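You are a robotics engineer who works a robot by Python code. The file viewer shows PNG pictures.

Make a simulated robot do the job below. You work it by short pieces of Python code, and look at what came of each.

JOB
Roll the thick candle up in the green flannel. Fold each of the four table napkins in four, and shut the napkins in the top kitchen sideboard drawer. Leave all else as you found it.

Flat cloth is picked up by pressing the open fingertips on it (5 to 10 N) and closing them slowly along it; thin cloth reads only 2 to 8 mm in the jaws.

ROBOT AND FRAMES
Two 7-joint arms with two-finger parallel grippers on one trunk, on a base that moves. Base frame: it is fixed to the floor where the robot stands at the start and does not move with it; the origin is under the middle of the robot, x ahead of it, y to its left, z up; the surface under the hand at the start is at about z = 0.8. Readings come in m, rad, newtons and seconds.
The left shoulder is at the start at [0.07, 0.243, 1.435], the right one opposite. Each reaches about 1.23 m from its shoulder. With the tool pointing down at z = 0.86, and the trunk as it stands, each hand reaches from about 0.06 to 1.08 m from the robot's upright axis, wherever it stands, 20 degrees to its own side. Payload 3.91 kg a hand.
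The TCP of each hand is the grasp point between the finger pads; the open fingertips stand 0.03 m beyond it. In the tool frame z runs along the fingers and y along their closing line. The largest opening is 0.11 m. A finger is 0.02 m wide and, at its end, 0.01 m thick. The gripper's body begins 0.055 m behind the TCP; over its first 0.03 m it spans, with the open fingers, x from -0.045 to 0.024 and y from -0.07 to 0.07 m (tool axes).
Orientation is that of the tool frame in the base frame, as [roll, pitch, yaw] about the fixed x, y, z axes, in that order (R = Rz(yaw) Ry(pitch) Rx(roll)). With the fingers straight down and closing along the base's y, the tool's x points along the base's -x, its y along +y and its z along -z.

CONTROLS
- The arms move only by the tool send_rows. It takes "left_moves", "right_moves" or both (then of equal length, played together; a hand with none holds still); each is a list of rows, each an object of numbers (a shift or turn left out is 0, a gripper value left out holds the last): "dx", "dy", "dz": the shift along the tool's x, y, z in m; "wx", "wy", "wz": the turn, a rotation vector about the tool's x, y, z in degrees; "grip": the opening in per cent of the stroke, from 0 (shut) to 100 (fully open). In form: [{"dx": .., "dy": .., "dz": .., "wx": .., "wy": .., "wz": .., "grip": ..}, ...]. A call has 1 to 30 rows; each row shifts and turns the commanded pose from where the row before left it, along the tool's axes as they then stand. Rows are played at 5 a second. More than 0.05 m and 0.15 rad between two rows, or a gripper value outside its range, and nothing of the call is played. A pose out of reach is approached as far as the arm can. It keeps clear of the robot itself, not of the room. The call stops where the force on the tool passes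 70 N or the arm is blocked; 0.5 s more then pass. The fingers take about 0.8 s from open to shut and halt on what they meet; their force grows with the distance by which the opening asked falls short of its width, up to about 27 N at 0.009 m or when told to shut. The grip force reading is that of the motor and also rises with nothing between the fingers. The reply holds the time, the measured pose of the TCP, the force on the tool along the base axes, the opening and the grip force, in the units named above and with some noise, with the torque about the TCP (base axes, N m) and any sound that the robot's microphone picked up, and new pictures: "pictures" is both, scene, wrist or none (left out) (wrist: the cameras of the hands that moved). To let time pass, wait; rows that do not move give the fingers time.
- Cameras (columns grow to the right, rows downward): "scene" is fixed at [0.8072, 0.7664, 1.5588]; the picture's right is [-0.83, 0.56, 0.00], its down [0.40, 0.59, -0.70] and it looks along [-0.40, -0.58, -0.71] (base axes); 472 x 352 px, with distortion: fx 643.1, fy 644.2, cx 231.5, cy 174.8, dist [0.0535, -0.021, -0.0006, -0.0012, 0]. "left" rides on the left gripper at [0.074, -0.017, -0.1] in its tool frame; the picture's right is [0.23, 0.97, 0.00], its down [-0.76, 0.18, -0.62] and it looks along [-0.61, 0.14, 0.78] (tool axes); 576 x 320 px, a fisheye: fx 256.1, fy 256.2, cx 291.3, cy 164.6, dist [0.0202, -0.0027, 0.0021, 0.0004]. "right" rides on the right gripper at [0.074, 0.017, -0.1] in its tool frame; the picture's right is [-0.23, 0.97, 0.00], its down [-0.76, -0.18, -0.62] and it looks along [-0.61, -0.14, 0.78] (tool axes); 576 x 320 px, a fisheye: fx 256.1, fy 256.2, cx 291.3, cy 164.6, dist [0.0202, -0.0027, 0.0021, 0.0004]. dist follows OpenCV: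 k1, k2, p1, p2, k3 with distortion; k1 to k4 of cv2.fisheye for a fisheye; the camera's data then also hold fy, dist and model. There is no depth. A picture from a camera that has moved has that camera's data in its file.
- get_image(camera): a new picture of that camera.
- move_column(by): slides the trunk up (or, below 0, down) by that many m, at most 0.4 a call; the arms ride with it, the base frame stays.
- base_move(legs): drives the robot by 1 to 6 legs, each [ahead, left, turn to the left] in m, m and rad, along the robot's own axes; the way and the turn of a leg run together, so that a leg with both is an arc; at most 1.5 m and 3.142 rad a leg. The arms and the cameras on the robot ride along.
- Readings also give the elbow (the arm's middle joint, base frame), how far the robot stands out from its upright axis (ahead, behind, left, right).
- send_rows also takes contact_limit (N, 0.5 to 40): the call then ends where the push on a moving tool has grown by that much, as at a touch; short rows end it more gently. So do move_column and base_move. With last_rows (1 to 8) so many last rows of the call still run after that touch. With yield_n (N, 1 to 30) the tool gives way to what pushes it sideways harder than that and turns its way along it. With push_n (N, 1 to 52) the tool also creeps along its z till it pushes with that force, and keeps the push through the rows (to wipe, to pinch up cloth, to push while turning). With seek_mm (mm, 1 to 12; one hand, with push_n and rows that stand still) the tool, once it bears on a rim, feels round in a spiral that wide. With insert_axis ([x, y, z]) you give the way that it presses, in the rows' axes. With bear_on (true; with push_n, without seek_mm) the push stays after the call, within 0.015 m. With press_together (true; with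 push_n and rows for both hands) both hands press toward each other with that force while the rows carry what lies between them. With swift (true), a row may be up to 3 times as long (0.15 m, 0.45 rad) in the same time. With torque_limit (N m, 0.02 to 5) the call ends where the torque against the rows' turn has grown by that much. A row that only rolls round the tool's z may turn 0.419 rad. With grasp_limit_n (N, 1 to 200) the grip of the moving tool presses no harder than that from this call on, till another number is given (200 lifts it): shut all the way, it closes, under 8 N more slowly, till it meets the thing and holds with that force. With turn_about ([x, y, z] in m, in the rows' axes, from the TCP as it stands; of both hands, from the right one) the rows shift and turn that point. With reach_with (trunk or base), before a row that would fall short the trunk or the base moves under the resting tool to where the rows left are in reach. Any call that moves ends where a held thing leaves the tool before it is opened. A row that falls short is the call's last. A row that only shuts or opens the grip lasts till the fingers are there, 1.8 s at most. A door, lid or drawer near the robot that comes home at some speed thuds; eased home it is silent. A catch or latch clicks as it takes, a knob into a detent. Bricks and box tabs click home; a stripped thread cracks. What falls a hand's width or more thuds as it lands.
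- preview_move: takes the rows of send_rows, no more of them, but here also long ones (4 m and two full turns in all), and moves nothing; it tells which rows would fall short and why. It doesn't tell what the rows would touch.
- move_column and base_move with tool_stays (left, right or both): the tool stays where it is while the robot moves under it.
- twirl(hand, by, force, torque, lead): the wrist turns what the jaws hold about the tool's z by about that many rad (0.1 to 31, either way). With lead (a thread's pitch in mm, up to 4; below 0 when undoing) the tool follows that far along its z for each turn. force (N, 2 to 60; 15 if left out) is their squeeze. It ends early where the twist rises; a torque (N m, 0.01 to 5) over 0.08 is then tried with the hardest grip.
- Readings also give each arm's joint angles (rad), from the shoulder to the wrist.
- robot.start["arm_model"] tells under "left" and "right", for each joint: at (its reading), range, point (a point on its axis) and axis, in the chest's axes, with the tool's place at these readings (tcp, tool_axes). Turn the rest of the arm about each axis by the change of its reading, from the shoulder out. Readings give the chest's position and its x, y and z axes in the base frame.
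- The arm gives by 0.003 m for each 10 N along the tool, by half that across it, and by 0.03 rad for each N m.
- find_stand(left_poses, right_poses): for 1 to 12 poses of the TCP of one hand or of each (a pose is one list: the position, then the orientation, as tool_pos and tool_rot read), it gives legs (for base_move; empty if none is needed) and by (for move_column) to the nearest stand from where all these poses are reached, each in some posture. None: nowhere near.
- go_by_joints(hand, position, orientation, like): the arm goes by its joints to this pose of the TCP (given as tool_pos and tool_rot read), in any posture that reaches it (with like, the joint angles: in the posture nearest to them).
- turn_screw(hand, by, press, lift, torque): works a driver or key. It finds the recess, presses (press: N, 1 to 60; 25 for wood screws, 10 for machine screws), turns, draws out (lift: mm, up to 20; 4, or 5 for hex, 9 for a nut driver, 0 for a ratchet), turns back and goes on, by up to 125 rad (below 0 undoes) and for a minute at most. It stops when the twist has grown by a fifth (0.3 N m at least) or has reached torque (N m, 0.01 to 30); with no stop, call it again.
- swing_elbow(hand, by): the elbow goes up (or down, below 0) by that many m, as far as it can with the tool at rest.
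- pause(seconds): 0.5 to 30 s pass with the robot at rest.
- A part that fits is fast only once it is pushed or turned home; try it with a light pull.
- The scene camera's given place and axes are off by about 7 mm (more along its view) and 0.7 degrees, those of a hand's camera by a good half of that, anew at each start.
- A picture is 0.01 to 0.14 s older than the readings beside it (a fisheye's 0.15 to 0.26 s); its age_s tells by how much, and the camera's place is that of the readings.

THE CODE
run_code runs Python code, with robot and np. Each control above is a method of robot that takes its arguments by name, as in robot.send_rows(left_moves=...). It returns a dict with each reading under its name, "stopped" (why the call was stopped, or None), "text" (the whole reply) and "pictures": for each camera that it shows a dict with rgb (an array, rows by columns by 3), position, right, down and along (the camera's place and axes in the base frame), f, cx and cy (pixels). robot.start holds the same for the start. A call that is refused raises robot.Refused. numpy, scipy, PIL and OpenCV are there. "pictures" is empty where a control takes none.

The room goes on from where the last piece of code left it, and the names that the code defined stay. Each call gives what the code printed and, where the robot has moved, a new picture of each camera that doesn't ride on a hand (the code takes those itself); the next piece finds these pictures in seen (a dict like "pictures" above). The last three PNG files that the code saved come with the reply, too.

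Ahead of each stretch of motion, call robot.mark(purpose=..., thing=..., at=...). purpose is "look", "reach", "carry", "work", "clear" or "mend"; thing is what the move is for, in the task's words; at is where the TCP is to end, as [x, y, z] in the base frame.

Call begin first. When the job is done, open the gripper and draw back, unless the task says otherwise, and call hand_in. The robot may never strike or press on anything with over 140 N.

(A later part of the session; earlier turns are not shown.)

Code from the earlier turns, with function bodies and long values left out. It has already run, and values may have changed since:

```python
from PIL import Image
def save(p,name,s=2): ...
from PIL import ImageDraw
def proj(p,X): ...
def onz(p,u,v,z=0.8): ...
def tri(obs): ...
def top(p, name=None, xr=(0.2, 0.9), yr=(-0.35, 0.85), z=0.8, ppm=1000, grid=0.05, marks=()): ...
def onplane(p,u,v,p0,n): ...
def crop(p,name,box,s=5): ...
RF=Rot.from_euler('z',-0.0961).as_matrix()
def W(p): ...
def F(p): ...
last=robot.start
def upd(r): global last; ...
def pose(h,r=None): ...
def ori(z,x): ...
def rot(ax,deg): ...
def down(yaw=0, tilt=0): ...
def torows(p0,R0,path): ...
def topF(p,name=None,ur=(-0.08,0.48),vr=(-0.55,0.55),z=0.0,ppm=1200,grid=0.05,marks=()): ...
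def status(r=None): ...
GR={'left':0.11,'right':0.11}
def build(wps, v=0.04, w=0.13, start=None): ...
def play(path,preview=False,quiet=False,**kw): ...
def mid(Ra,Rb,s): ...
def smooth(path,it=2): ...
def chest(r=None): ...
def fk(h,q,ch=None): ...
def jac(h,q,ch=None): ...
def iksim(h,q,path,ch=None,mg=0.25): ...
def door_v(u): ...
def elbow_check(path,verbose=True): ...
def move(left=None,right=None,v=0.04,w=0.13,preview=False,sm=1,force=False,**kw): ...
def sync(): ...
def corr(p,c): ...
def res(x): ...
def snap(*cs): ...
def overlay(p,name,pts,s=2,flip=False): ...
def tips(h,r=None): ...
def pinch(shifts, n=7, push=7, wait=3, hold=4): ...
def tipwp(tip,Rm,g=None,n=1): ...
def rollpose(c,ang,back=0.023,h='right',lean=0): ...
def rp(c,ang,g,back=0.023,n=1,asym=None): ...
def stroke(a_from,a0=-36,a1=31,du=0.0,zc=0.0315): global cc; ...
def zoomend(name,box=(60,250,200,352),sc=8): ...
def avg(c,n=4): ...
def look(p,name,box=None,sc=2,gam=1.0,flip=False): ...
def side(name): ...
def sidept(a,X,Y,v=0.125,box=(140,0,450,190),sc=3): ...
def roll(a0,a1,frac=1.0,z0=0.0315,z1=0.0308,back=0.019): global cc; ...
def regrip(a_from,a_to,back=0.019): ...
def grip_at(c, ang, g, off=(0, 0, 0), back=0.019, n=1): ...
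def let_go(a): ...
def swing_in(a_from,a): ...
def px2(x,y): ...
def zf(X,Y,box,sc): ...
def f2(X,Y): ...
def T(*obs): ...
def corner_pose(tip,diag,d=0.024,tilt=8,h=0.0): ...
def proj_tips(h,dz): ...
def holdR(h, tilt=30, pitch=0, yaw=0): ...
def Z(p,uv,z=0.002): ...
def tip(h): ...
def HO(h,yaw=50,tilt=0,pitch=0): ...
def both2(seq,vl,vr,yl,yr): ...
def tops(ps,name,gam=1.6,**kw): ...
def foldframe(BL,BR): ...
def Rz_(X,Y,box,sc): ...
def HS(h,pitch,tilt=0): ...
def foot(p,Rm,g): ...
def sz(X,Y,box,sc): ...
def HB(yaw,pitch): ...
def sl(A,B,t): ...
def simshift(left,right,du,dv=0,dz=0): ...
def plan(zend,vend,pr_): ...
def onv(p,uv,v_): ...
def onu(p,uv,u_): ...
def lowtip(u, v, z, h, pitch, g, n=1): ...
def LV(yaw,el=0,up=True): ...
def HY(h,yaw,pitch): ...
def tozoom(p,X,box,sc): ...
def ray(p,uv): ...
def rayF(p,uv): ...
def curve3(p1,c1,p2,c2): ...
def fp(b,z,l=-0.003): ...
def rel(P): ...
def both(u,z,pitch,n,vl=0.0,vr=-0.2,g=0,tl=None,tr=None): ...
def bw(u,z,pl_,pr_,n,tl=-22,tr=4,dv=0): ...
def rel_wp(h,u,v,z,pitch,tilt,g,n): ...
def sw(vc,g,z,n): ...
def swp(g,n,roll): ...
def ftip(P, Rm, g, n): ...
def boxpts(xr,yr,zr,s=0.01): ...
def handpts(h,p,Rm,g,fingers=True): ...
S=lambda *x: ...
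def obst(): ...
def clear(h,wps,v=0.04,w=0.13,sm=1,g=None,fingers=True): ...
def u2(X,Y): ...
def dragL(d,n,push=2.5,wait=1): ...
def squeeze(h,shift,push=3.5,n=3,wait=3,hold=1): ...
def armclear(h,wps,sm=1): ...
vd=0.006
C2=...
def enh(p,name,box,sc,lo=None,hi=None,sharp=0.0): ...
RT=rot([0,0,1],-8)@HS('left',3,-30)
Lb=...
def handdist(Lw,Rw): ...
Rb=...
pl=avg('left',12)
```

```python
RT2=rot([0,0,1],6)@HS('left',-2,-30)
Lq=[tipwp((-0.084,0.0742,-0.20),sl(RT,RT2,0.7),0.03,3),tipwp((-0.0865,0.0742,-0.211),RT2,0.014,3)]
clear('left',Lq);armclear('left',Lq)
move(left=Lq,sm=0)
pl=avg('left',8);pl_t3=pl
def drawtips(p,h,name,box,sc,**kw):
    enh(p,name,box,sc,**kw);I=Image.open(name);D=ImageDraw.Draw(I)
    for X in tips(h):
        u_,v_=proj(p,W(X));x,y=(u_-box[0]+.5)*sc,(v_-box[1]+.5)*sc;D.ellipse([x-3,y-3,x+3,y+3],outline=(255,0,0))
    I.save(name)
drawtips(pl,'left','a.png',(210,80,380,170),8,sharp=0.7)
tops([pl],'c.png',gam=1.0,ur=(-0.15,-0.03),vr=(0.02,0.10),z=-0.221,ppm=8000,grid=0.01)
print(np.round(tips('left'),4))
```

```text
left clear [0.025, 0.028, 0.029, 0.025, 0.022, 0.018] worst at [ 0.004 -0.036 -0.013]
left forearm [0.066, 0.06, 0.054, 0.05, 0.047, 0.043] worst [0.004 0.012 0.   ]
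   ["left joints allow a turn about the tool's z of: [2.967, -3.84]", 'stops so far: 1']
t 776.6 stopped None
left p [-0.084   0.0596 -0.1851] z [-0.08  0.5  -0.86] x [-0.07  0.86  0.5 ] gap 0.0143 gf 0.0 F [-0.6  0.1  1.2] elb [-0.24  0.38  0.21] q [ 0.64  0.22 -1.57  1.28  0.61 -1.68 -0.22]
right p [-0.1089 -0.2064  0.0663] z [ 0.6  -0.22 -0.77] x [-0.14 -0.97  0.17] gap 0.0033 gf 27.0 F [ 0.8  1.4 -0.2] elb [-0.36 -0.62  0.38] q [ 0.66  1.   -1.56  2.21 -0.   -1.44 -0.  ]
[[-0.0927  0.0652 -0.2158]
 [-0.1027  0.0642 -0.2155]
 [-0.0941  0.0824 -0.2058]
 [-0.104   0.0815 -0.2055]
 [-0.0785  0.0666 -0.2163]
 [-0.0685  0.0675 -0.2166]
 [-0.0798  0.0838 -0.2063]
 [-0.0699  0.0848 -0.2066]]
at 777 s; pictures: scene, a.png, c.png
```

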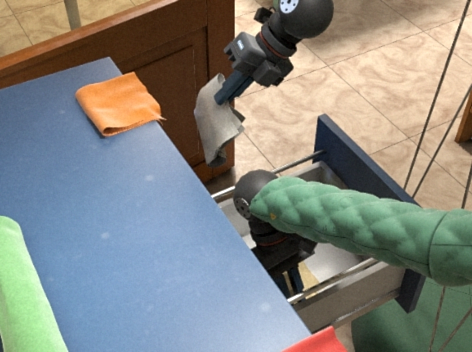

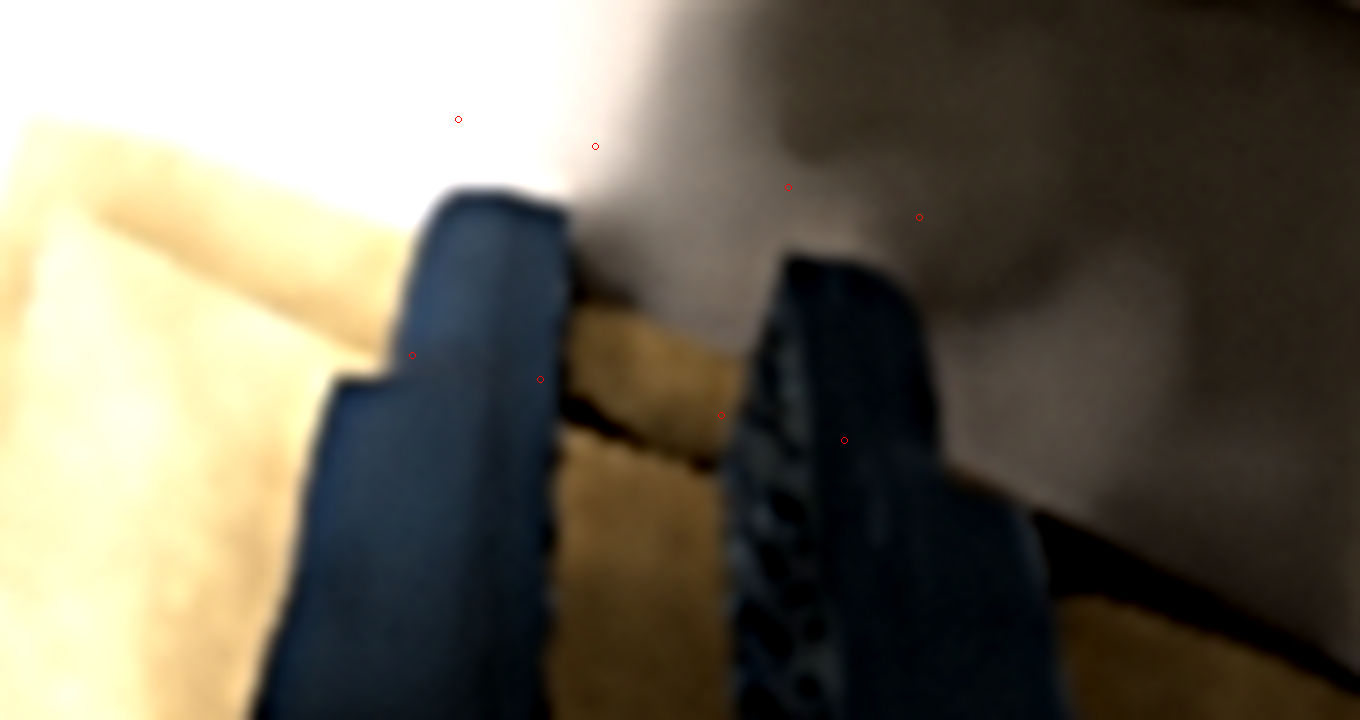

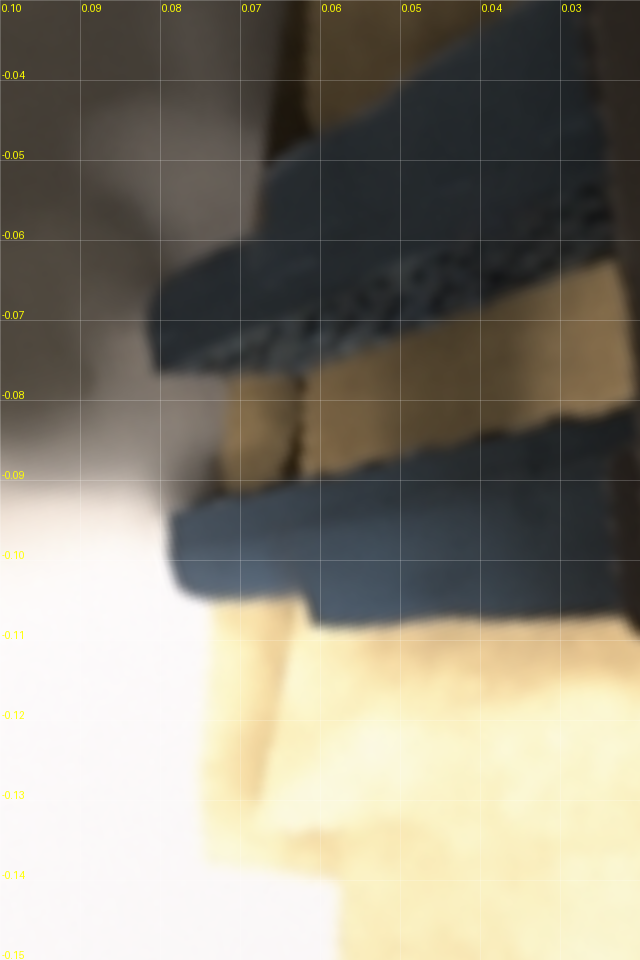

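```python
m0=RF.T@np.array(last['left_moment']);f0=RF.T@np.array(last['left_wrist_force'])
move(left=[tipwp((-0.0865,0.0767,-0.2145),RT2,0.014,2)],sm=0,quiet=True)
r=upd(robot.send_rows(left_moves=[dict(dx=0.) for _ in range(6)],push_n=4.5,insert_axis=list(map(float,RT2.T@np.array([0,0,-1.])))));sync();status()
m1=RF.T@np.array(last['left_moment']);f1=RF.T@np.array(last['left_wrist_force'])
print('dF',f1-f0,'dM',m1-m0);print(np.round(tips('left'),4));print(r['text'][-400:])
pl=avg('left',6);pl_t4=pl
drawtips(pl,'left','a.png',(210,80,380,170),8,sharp=0.7)
```

```text
["left joints allow a turn about the tool's z of: [2.967, -3.84]", 'stops so far: 1']
t 778.9 stopped None
left p [-0.0842  0.0618 -0.1919] z [-0.08  0.5  -0.86] x [-0.07  0.86  0.5 ] gap 0.0143 gf 0.0 F [-0.1  0.4  1.5] elb [-0.24  0.38  0.2 ] q [ 0.64  0.22 -1.57  1.26  0.61 -1.67 -0.22]
right p [-0.1089 -0.2064  0.0663] z [ 0.6  -0.22 -0.77] x [-0.14 -0.97  0.17] gap 0.0033 gf 27.3 F [ 0.8  1.5 -0.2] elb [-0.36 -0.62  0.38] q [ 0.66  1.   -1.56  2.21 -0.   -1.44 -0.  ]
dF [0.4785 0.2471 0.3   ] dM [-0.0048  0.0498  0.03  ]
[[-0.093   0.0674 -0.2226]
 [-0.103   0.0663 -0.2223]
 [-0.0945  0.0846 -0.2125]
 [-0.1044  0.0835 -0.2122]
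 [-0.0788  0.0689 -0.2231]
 [-0.0689  0.0699 -0.2234]
 [-0.0803  0.0861 -0.213 ]
 [-0.0703  0.0871 -0.2134]]
-0.002, -1.442, -0.002]
right_elbow: [0.029, -0.352, 1.179]
left joints allow a turn about the tool's z of: [2.967, -3.84]
trunk travel left (down, up): [-0.881, 0.059]
robot x, y, heading: [-0.1752, 0.3476, -0.095]
stands out: [0.62, 0.27, 0.4, 0.76]
chest position: [-0.1648, 0.3416, 1.4349]
chest axes: [[0.9954, -0.0956, -0.0071], [0.0957, 0.9954, 0.0029], [0.0068, -0.0035, 1.0]]
stops so far: 1
at 779 s; pictures: scene, a.png
```

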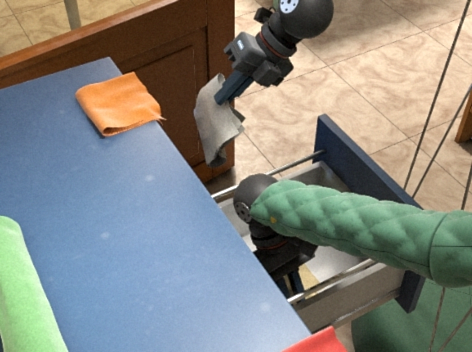

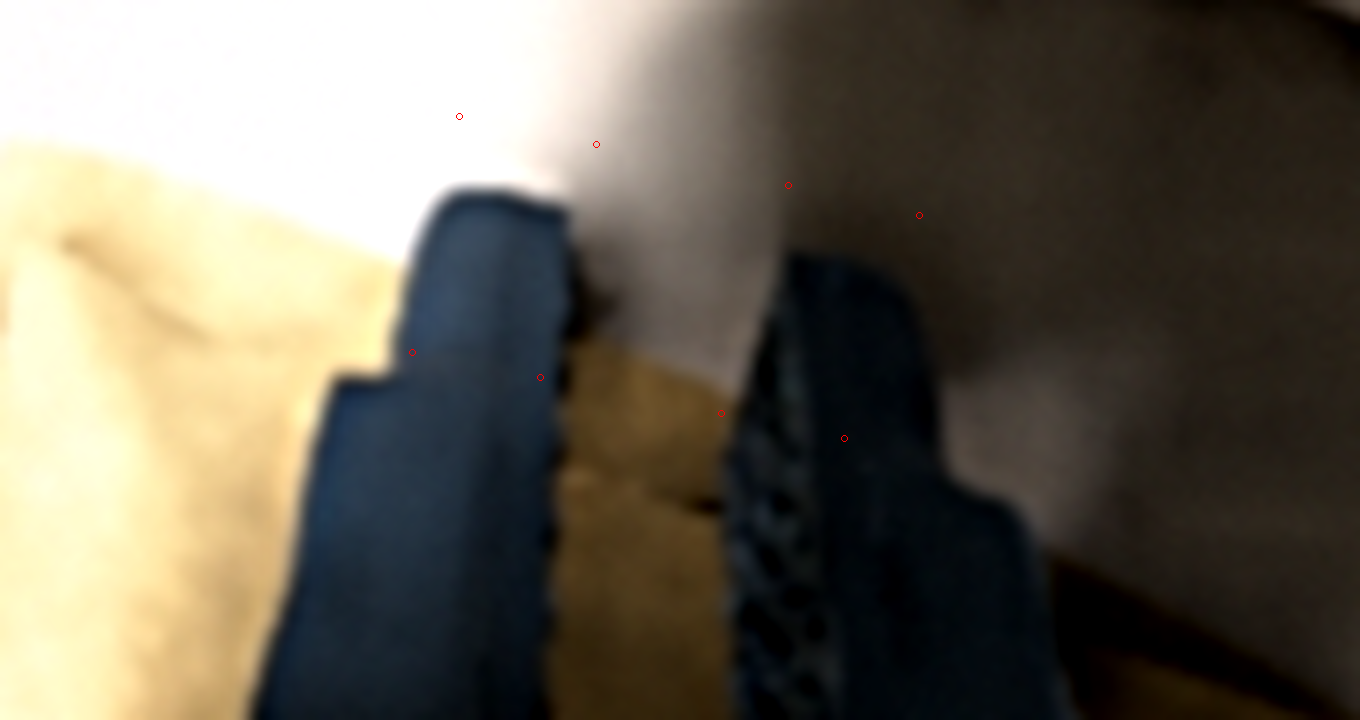

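```python
def spread(h,dg,n,push,axis,wait=3,sign=-1):
    p,Rm=pose(h);g0=GR[h];y=Rm[:,1]*np.sign(Rm[0,1]);y[2]=0
    d=Rm.T@(sign*y*dg/2)/n;rows=[dict(dx=0.) for _ in range(wait)]
    for i in range(1,n+1): rows.append(dict(dx=float(d[0]),dy=float(d[1]),dz=float(d[2]),grip=float((g0+dg*i/n)/0.11*100)))
    rows.append(dict(dx=0.));GR[h]=g0+dg
    r=upd(robot.send_rows(**{h+'_moves':rows},push_n=push,insert_axis=list(map(float,Rm.T@np.array(axis,float)))));sync();status();return r
r=spread('left',0.027,6,5,(0,0,-1))
m1=RF.T@np.array(last['left_moment']);f1=RF.T@np.array(last['left_wrist_force'])
print('dF',f1-f0,'dM',m1-m0);print(np.round(tips('left'),4))
pl=avg('left',6);pl_t5=pl
drawtips(pl,'left','a.png',(190,80,380,170),8,sharp=0.7)
tops([pl_t3,pl],'c.png',gam=1.2,ur=(-0.175,-0.0),vr=(0.02,0.10),z=-0.221,ppm=6000,grid=0.01)
```

```text
t 781.1 stopped None
left p [-0.0975  0.0601 -0.1919] z [-0.08  0.5  -0.86] x [-0.08  0.86  0.5 ] gap 0.0414 gf 0.4 F [0.7 0.2 5.1] elb [-0.25  0.39  0.2 ] q [ 0.62  0.22 -1.57  1.28  0.6  -1.68 -0.2 ]
right p [-0.1089 -0.2064  0.0663] z [ 0.6  -0.22 -0.77] x [-0.14 -0.97  0.17] gap 0.0033 gf 26.9 F [ 0.7  1.5 -0.1] elb [-0.36 -0.62  0.38] q [ 0.66  1.   -1.56  2.21 -0.   -1.44 -0.  ]
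dF [1.3036 0.0252 3.9   ] dM [ 0.0664 -0.0639  0.02  ]
[[-0.1197  0.0642 -0.2223]
 [-0.1296  0.0631 -0.222 ]
 [-0.1212  0.0814 -0.2122]
 [-0.1311  0.0804 -0.2119]
 [-0.0785  0.0686 -0.2235]
 [-0.0686  0.0696 -0.2237]
 [-0.0801  0.0858 -0.2134]
 [-0.0701  0.0869 -0.2137]]
at 781 s; pictures: scene, a.png, c.png
```

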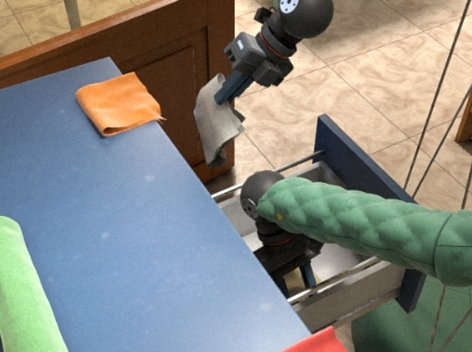

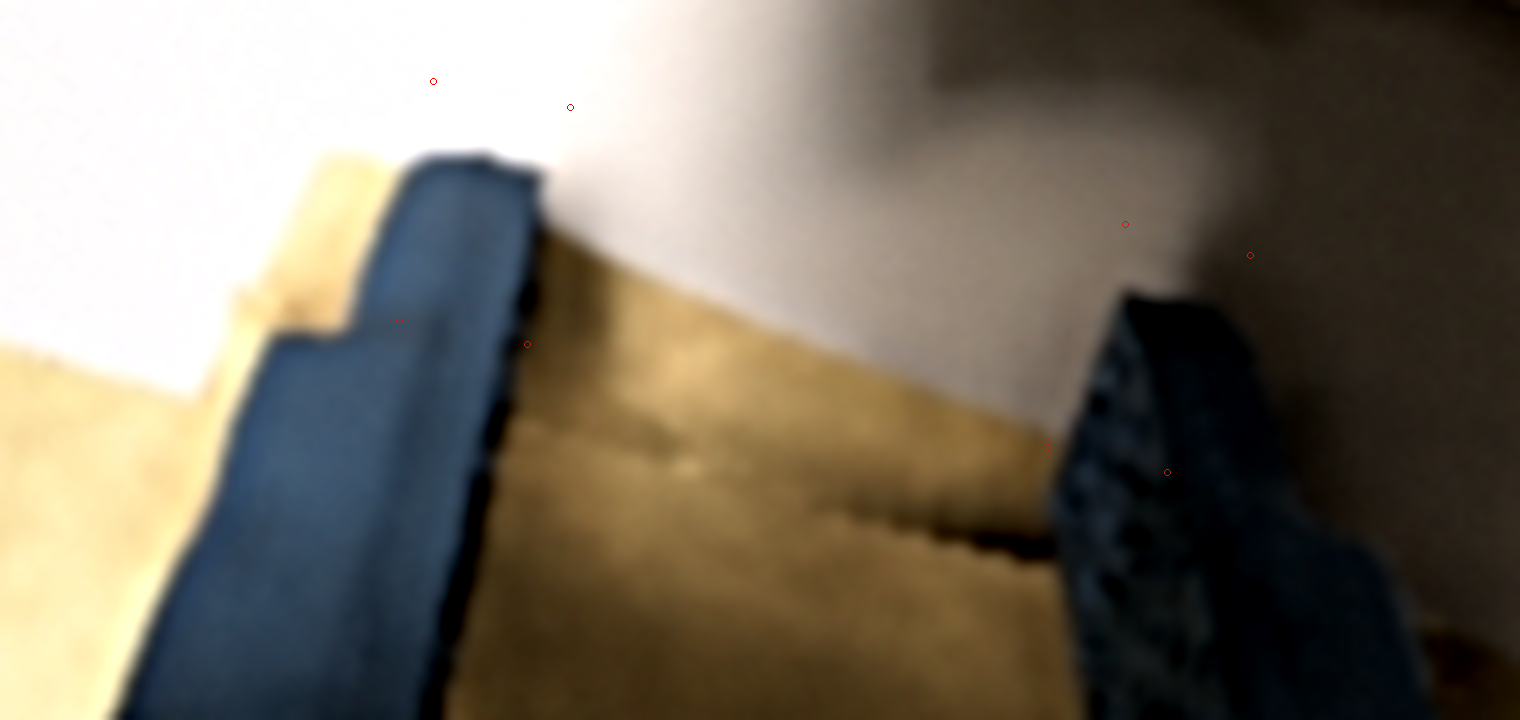

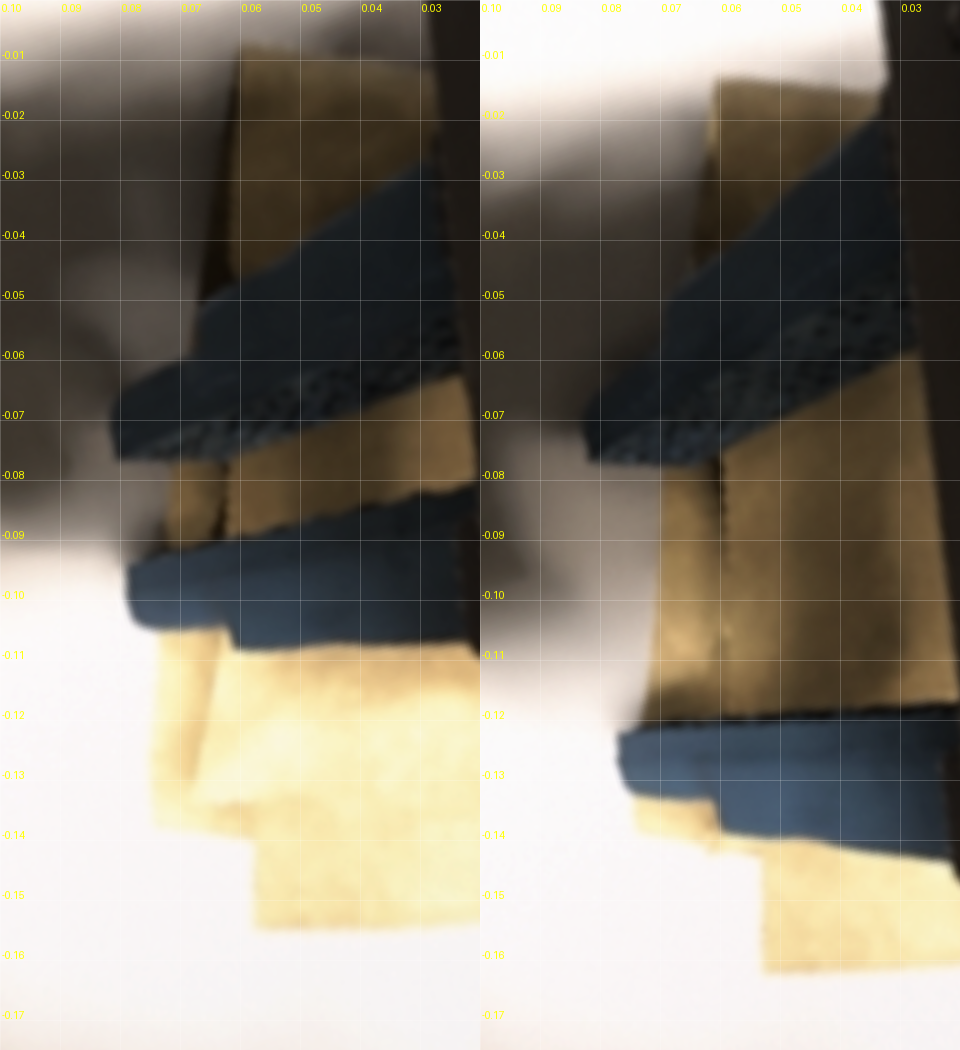

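```python
t_=tip('left')
move(left=[tipwp(t_+[0,0,0.008],RT2,None,2),tipwp((-0.112,0.074,-0.188),RT2,0.095,4)],sm=0)
pl=avg('left',12);pl_t6=pl
enh(pl,'b.png',(170,80,400,180),6,sharp=0.7)
enh(pl,'a.png',(200,90,320,160),12,sharp=1.5)
tops([pl],'c.png',gam=1.4,ur=(-0.18,0.0),vr=(0.02,0.10),z=-0.221,ppm=6000,grid=0.01)
```

```text
["left joints allow a turn about the tool's z of: [3.142, -3.84]", 'stops so far: 1']
t 782.7 stopped None
left p [-0.1091  0.0597 -0.1627] z [-0.09  0.49 -0.87] x [-0.07  0.86  0.5 ] gap 0.0955 gf 0.0 F [-0.6  0.   0.9] elb [-0.25  0.4   0.2 ] q [ 0.63  0.25 -1.56  1.38  0.62 -1.74 -0.18]
right p [-0.109  -0.2063  0.0665] z [ 0.6  -0.22 -0.77] x [-0.14 -0.97  0.17] gap 0.0033 gf 27.3 F [ 0.8  1.5 -0.1] elb [-0.36 -0.62  0.38] q [ 0.66  1.   -1.56  2.21 -0.   -1.44 -0.  ]
at 783 s; pictures: scene, b.png, a.png, c.png
```

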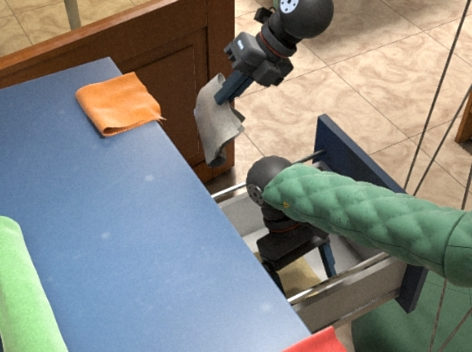

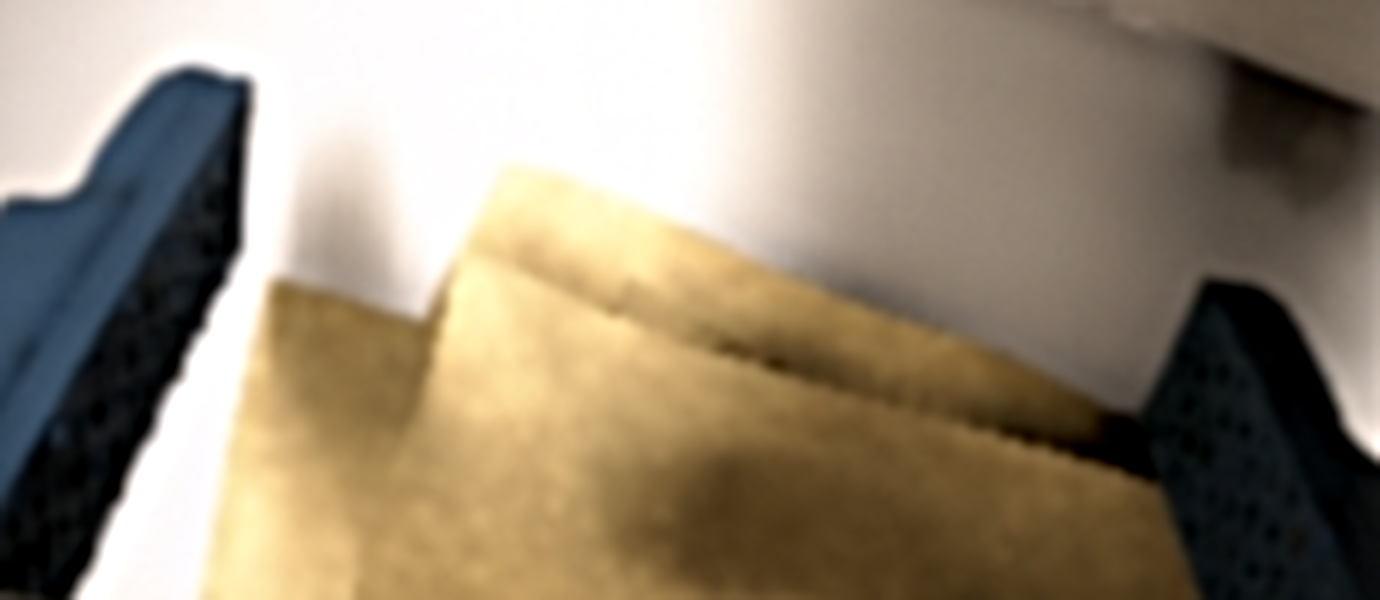

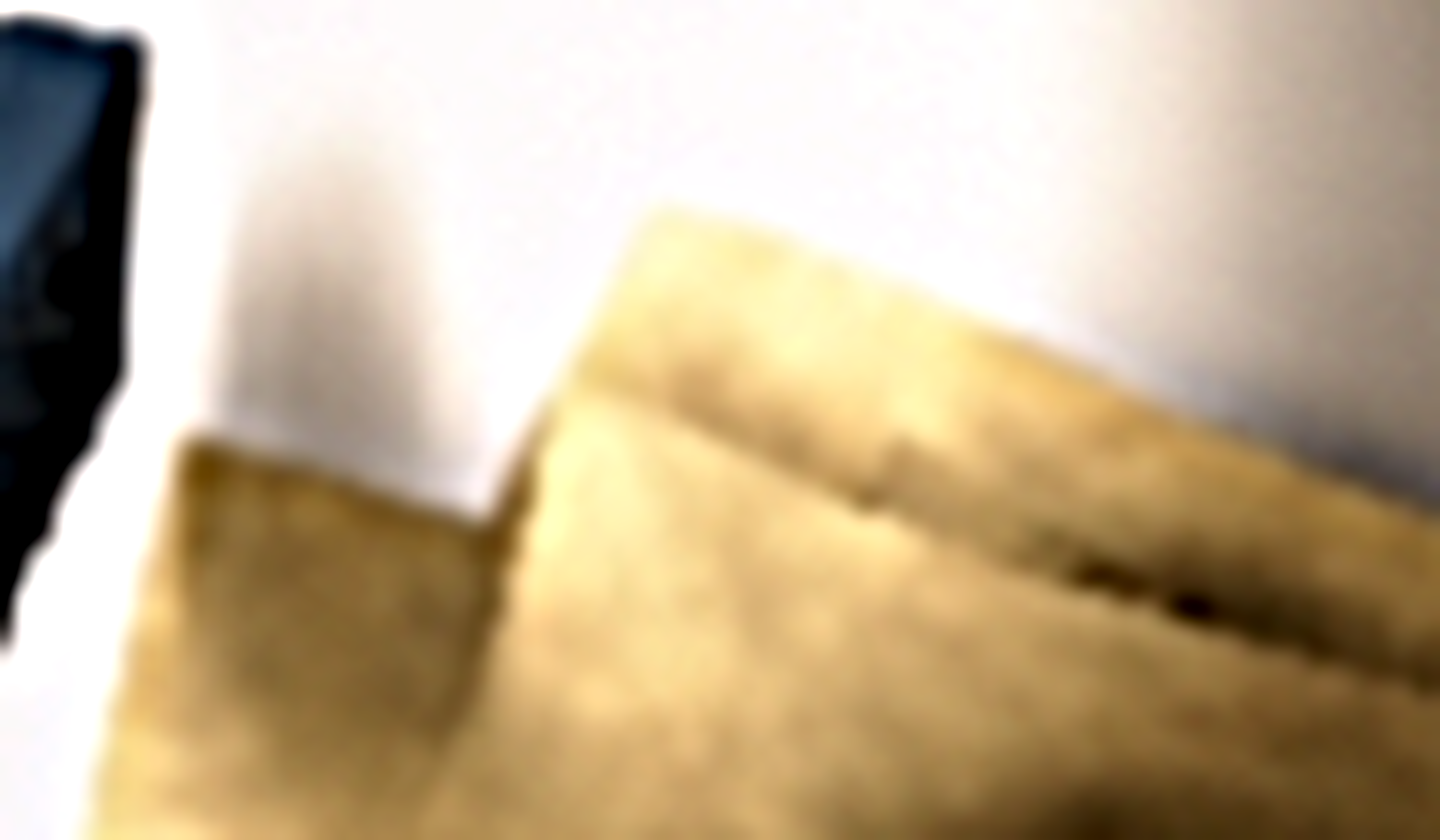

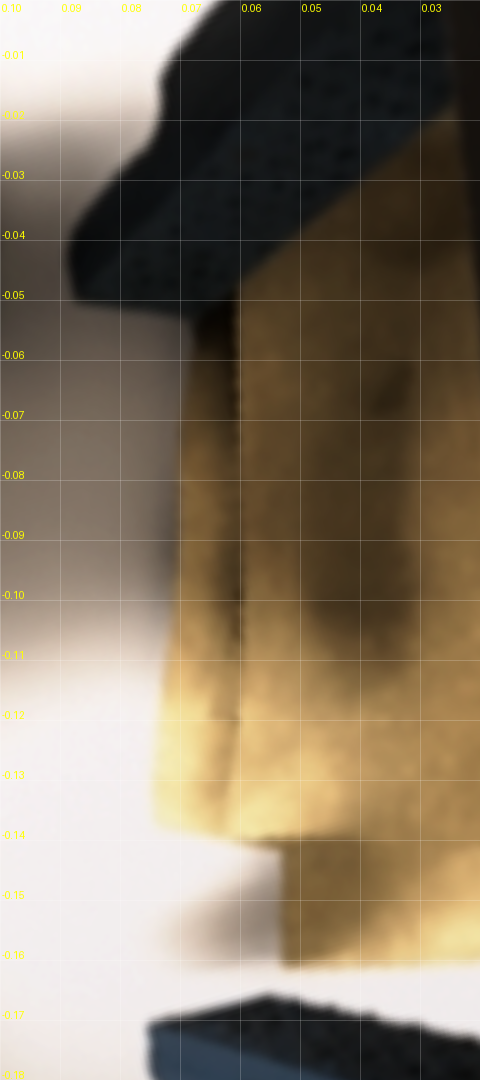

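```python
Lo=[tipwp((-0.108,0.072,-0.11),HS('left',10,-26),0.07,3),tipwp((-0.095,0.10,0.0),HS('left',30,-10),0.06,4),tipwp((-0.072,0.23,0.035),HS('left',60),0.06,4),lowtip(-0.06,0.293,-0.02,'left',90,0.06,4),None,None,None,None]
Ri=[None,None,tipwp((-0.078,-0.10,0.05),HS('right',36,-5),None,4),tipwp((-0.068,vd,0.02),HS('right',34),None,4),tipwp((-0.054,vd,-0.06),HS('right',36),None,3),tipwp((-0.04,vd,-0.108),HS('right',39),None,2),tipwp((-0.054,vd,-0.15),HS('right',37),None,3),tipwp((-0.085,vd,-0.179),HS('right',30),None,3)]
clear('left',Lo[:4]);armclear('left',Lo[:4]);clear('right',Ri[2:],fingers=False);armclear('right',Ri[2:]);handdist(Lo,Ri)
move(left=Lo,right=Ri,preview=True)
```

```text
left clear [0.026, 0.029, 0.029, 0.029, 0.024, 0.038, 0.054, 0.06, 0.065, 0.076, 0.081, 0.077, 0.069, 0.067, 0.074, 0.069, 0.064] worst at [-0.14   0.118 -0.078]
left forearm [0.09, 0.111, 0.12, 0.132, 0.147, 0.163, 0.173, 0.173, 0.167, 0.166, 0.17, 0.172, 0.165, 0.155, 0.147, 0.142, 0.141] worst [0.004 0.024 0.   ]
right clear [0.115, 0.12, 0.124, 0.127, 0.126, 0.124, 0.122, 0.117, 0.107, 0.094, 0.072, 0.054, 0.045, 0.041, 0.033, 0.03, 0.03, 0.03, 0.027] worst at [-0.268  0.01  -0.022]
right forearm [0.21, 0.211, 0.213, 0.214, 0.21, 0.205, 0.199, 0.189, 0.169, 0.146, 0.123, 0.101, 0.083, 0.07, 0.06, 0.051, 0.044, 0.039, 0.034] worst [-0.268 -0.051 -0.022]
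hands [0.06 0.06 0.07 0.08 0.09 0.1  0.12 0.14 0.15 0.18 0.2  0.21 0.21 0.2  0.19 0.18 0.18 0.18 0.18 0.18 0.18 0.19 0.19 0.19 0.19 0.19 0.19 0.19]
   left elbow clearance 0.16 at [-0.34  0.69  0.34] end [-0.36  0.68  0.32] minz 0.21 q_end [ 0.59  0.85 -1.79  1.85 -1.14 -1.45  0.6 ] least margin j6 0.26
   right elbow clearance 0.16 at [-0.36 -0.62  0.37] end [-0.31 -0.43  0.22] minz 0.22 q_end [ 0.56  0.54 -1.61  1.68  0.02 -1.15  0.02] least margin j4 0.32
28 rows: every row is in reach
at 783 s; pictures: scene
```

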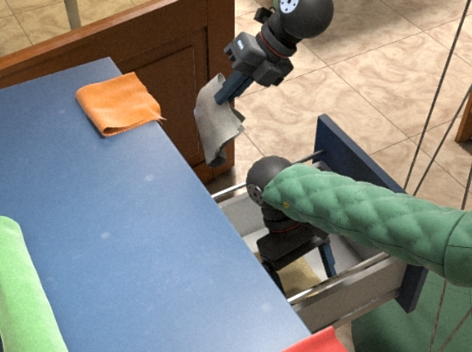

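```python
robot.mark(purpose='carry',thing='white napkin into the top drawer',at=list(W(C2[-1][0])))
move(left=Lo,right=Ri)
pr=avg('right',4);ps=avg('scene',3);look(pr,'a.png',sc=2,gam=1.0);pr_w6=pr
look(ps,'b.png',box=(190,100,450,340),sc=4,gam=1.0)
pl=avg('left',6);pl_r2=pl;look(pl,'c.png',box=(200,0,400,190),sc=6,gam=1.0)
```

```text
["left joints allow a turn about the tool's z of: [3.84, -2.443]", "right joints allow a turn about the tool's z of: [3.665, -3.84]", 'stops so far: 1']
t 789.5 stopped None
left p [-0.09    0.2935  0.0101] z [ 1. -0. -0.] x [0. 1. 0.] gap 0.0596 gf 0.1 F [1.5 0.9 1.6] elb [-0.35  0.69  0.31] q [ 0.6   0.85 -1.8   1.86 -1.14 -1.46  0.58]
right p [-0.1005  0.0066 -0.1528] z [ 0.5  -0.   -0.87] x [-0. -1.  0.] gap 0.0033 gf 26.6 F [-0.3  1.9  0. ] elb [-0.31 -0.43  0.23] q [ 0.56  0.55 -1.61  1.7   0.01 -1.15  0.03]
at 789 s; pictures: scene, a.png, b.png, c.png
```

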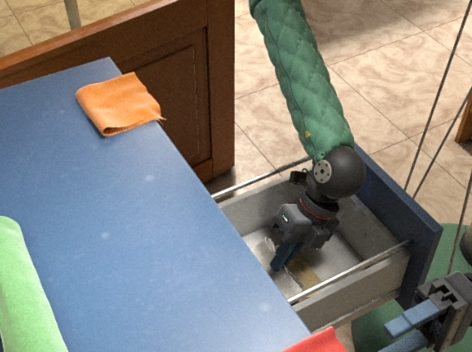

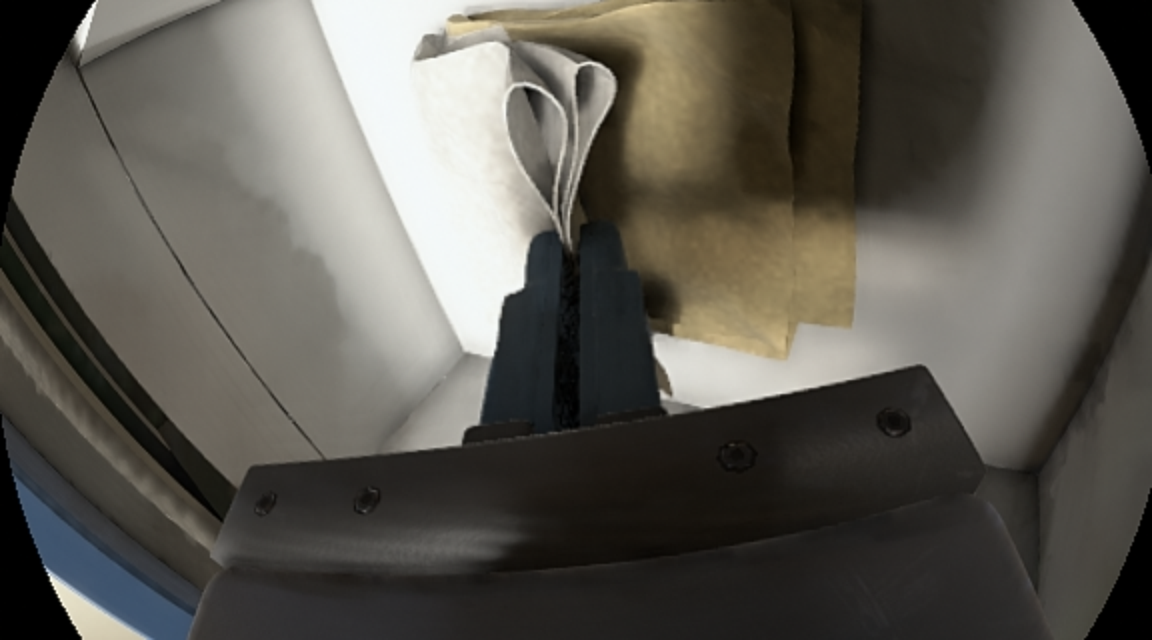

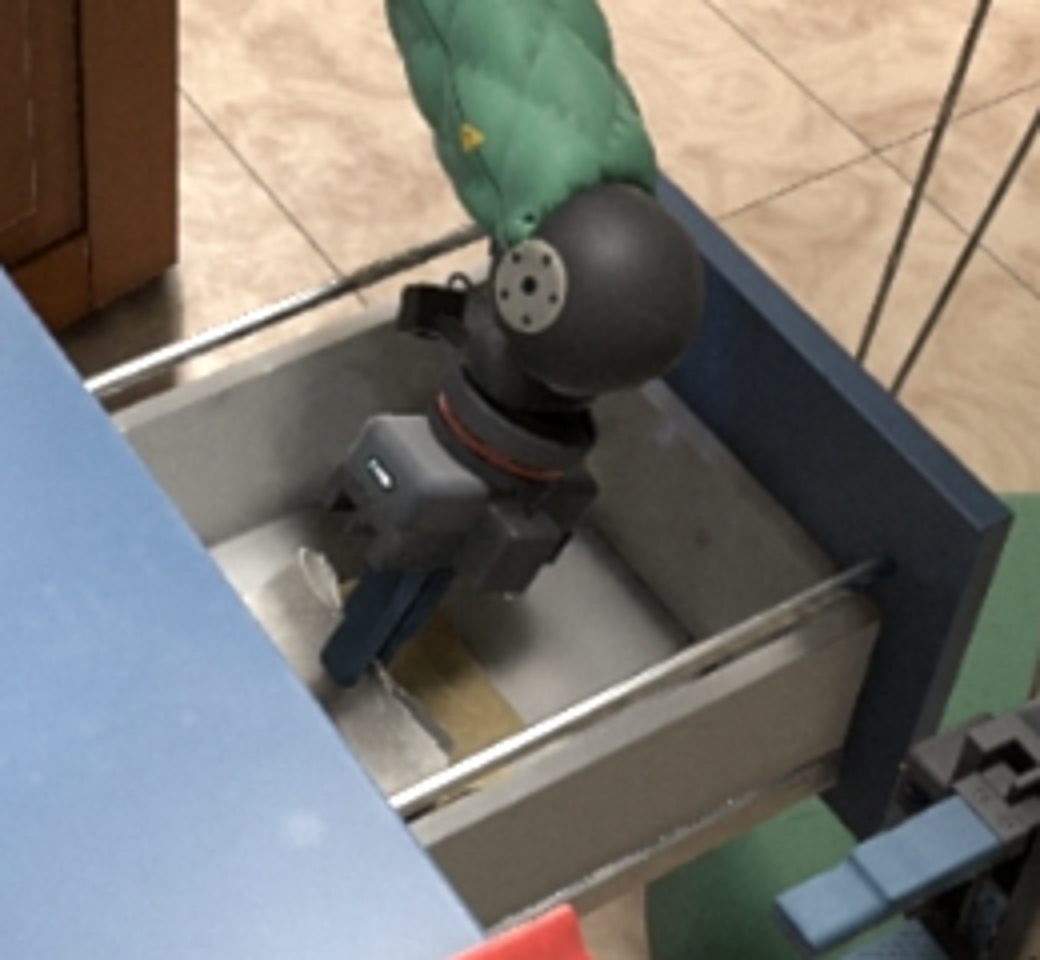

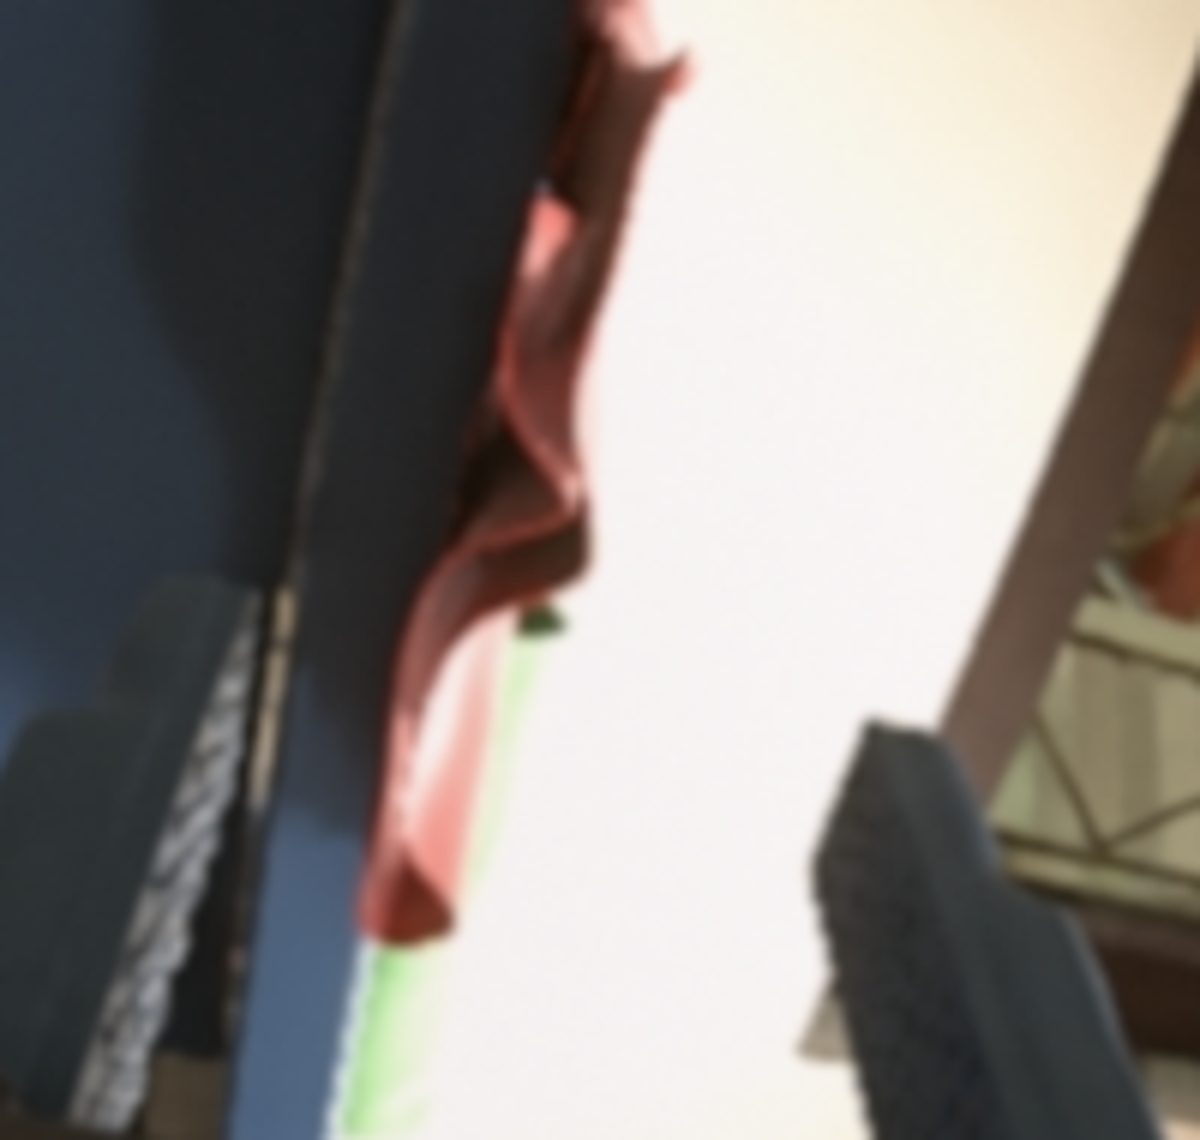

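```python
R3=[tipwp((-0.098,vd,-0.196),HS('right',26),None,2),tipwp((-0.103,vd,-0.205),HS('right',24),None,1)]
R4=[tipwp((-0.104,vd,-0.204),HS('right',24),0.02,2),tipwp((-0.124,vd,-0.194),HS('right',18),0.022,2),tipwp((-0.138,vd,-0.168),HS('right',15),0.03,2),tipwp((-0.12,0.0,-0.09),HS('right',22),0.06,3)]
clear('right',R3+R4);armclear('right',R3+R4)
move(right=R3,quiet=True)
robot.mark(purpose='clear',thing='white napkin',at=list(W(R4[-1][0])))
move(right=R4)
pr=avg('right',6);ps=avg('scene',3);look(pr,'a.png',box=(200,0,480,170),sc=5,gam=1.3);pr_w7=pr
look(ps,'b.png',box=(240,225,330,315),sc=11,gam=1.0)
tops([pr],'c.png',gam=1.5,ur=(-0.19,0.04),vr=(-0.10,0.11),z=-0.214,ppm=4000,grid=0.02)
```

```text
right clear [0.025, 0.023, 0.023, 0.023, 0.023, 0.026, 0.03, 0.028, 0.025, 0.025, 0.032, 0.042] worst at [-0.268  0.01  -0.022]
right forearm [0.032, 0.029, 0.027, 0.027, 0.028, 0.033, 0.04, 0.048, 0.06, 0.076, 0.094, 0.113] worst [-0.268 -0.051 -0.022]
   ["right joints allow a turn about the tool's z of: [3.84, -3.84]", 'stops so far: 1']
   ["right joints allow a turn about the tool's z of: [4.014, -3.665]", 'stops so far: 1']
t 792.9 stopped None
left p [-0.0901  0.2927  0.0097] z [ 1. -0. -0.] x [0. 1. 0.] gap 0.0596 gf 0.0 F [1.  0.6 1.4] elb [-0.35  0.69  0.31] q [ 0.6   0.85 -1.8   1.86 -1.14 -1.46  0.58]
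right p [-0.1309 -0.0005 -0.0628] z [ 0.37  0.   -0.93] x [ 0. -1. -0.] gap 0.0603 gf 0.0 F [-0.3  1.5  0.2] elb [-0.3  -0.47  0.26] q [ 0.62  0.63 -1.6   1.93  0.22 -1.3  -0.04]
at 793 s; pictures: scene, a.png, b.png, c.png
```

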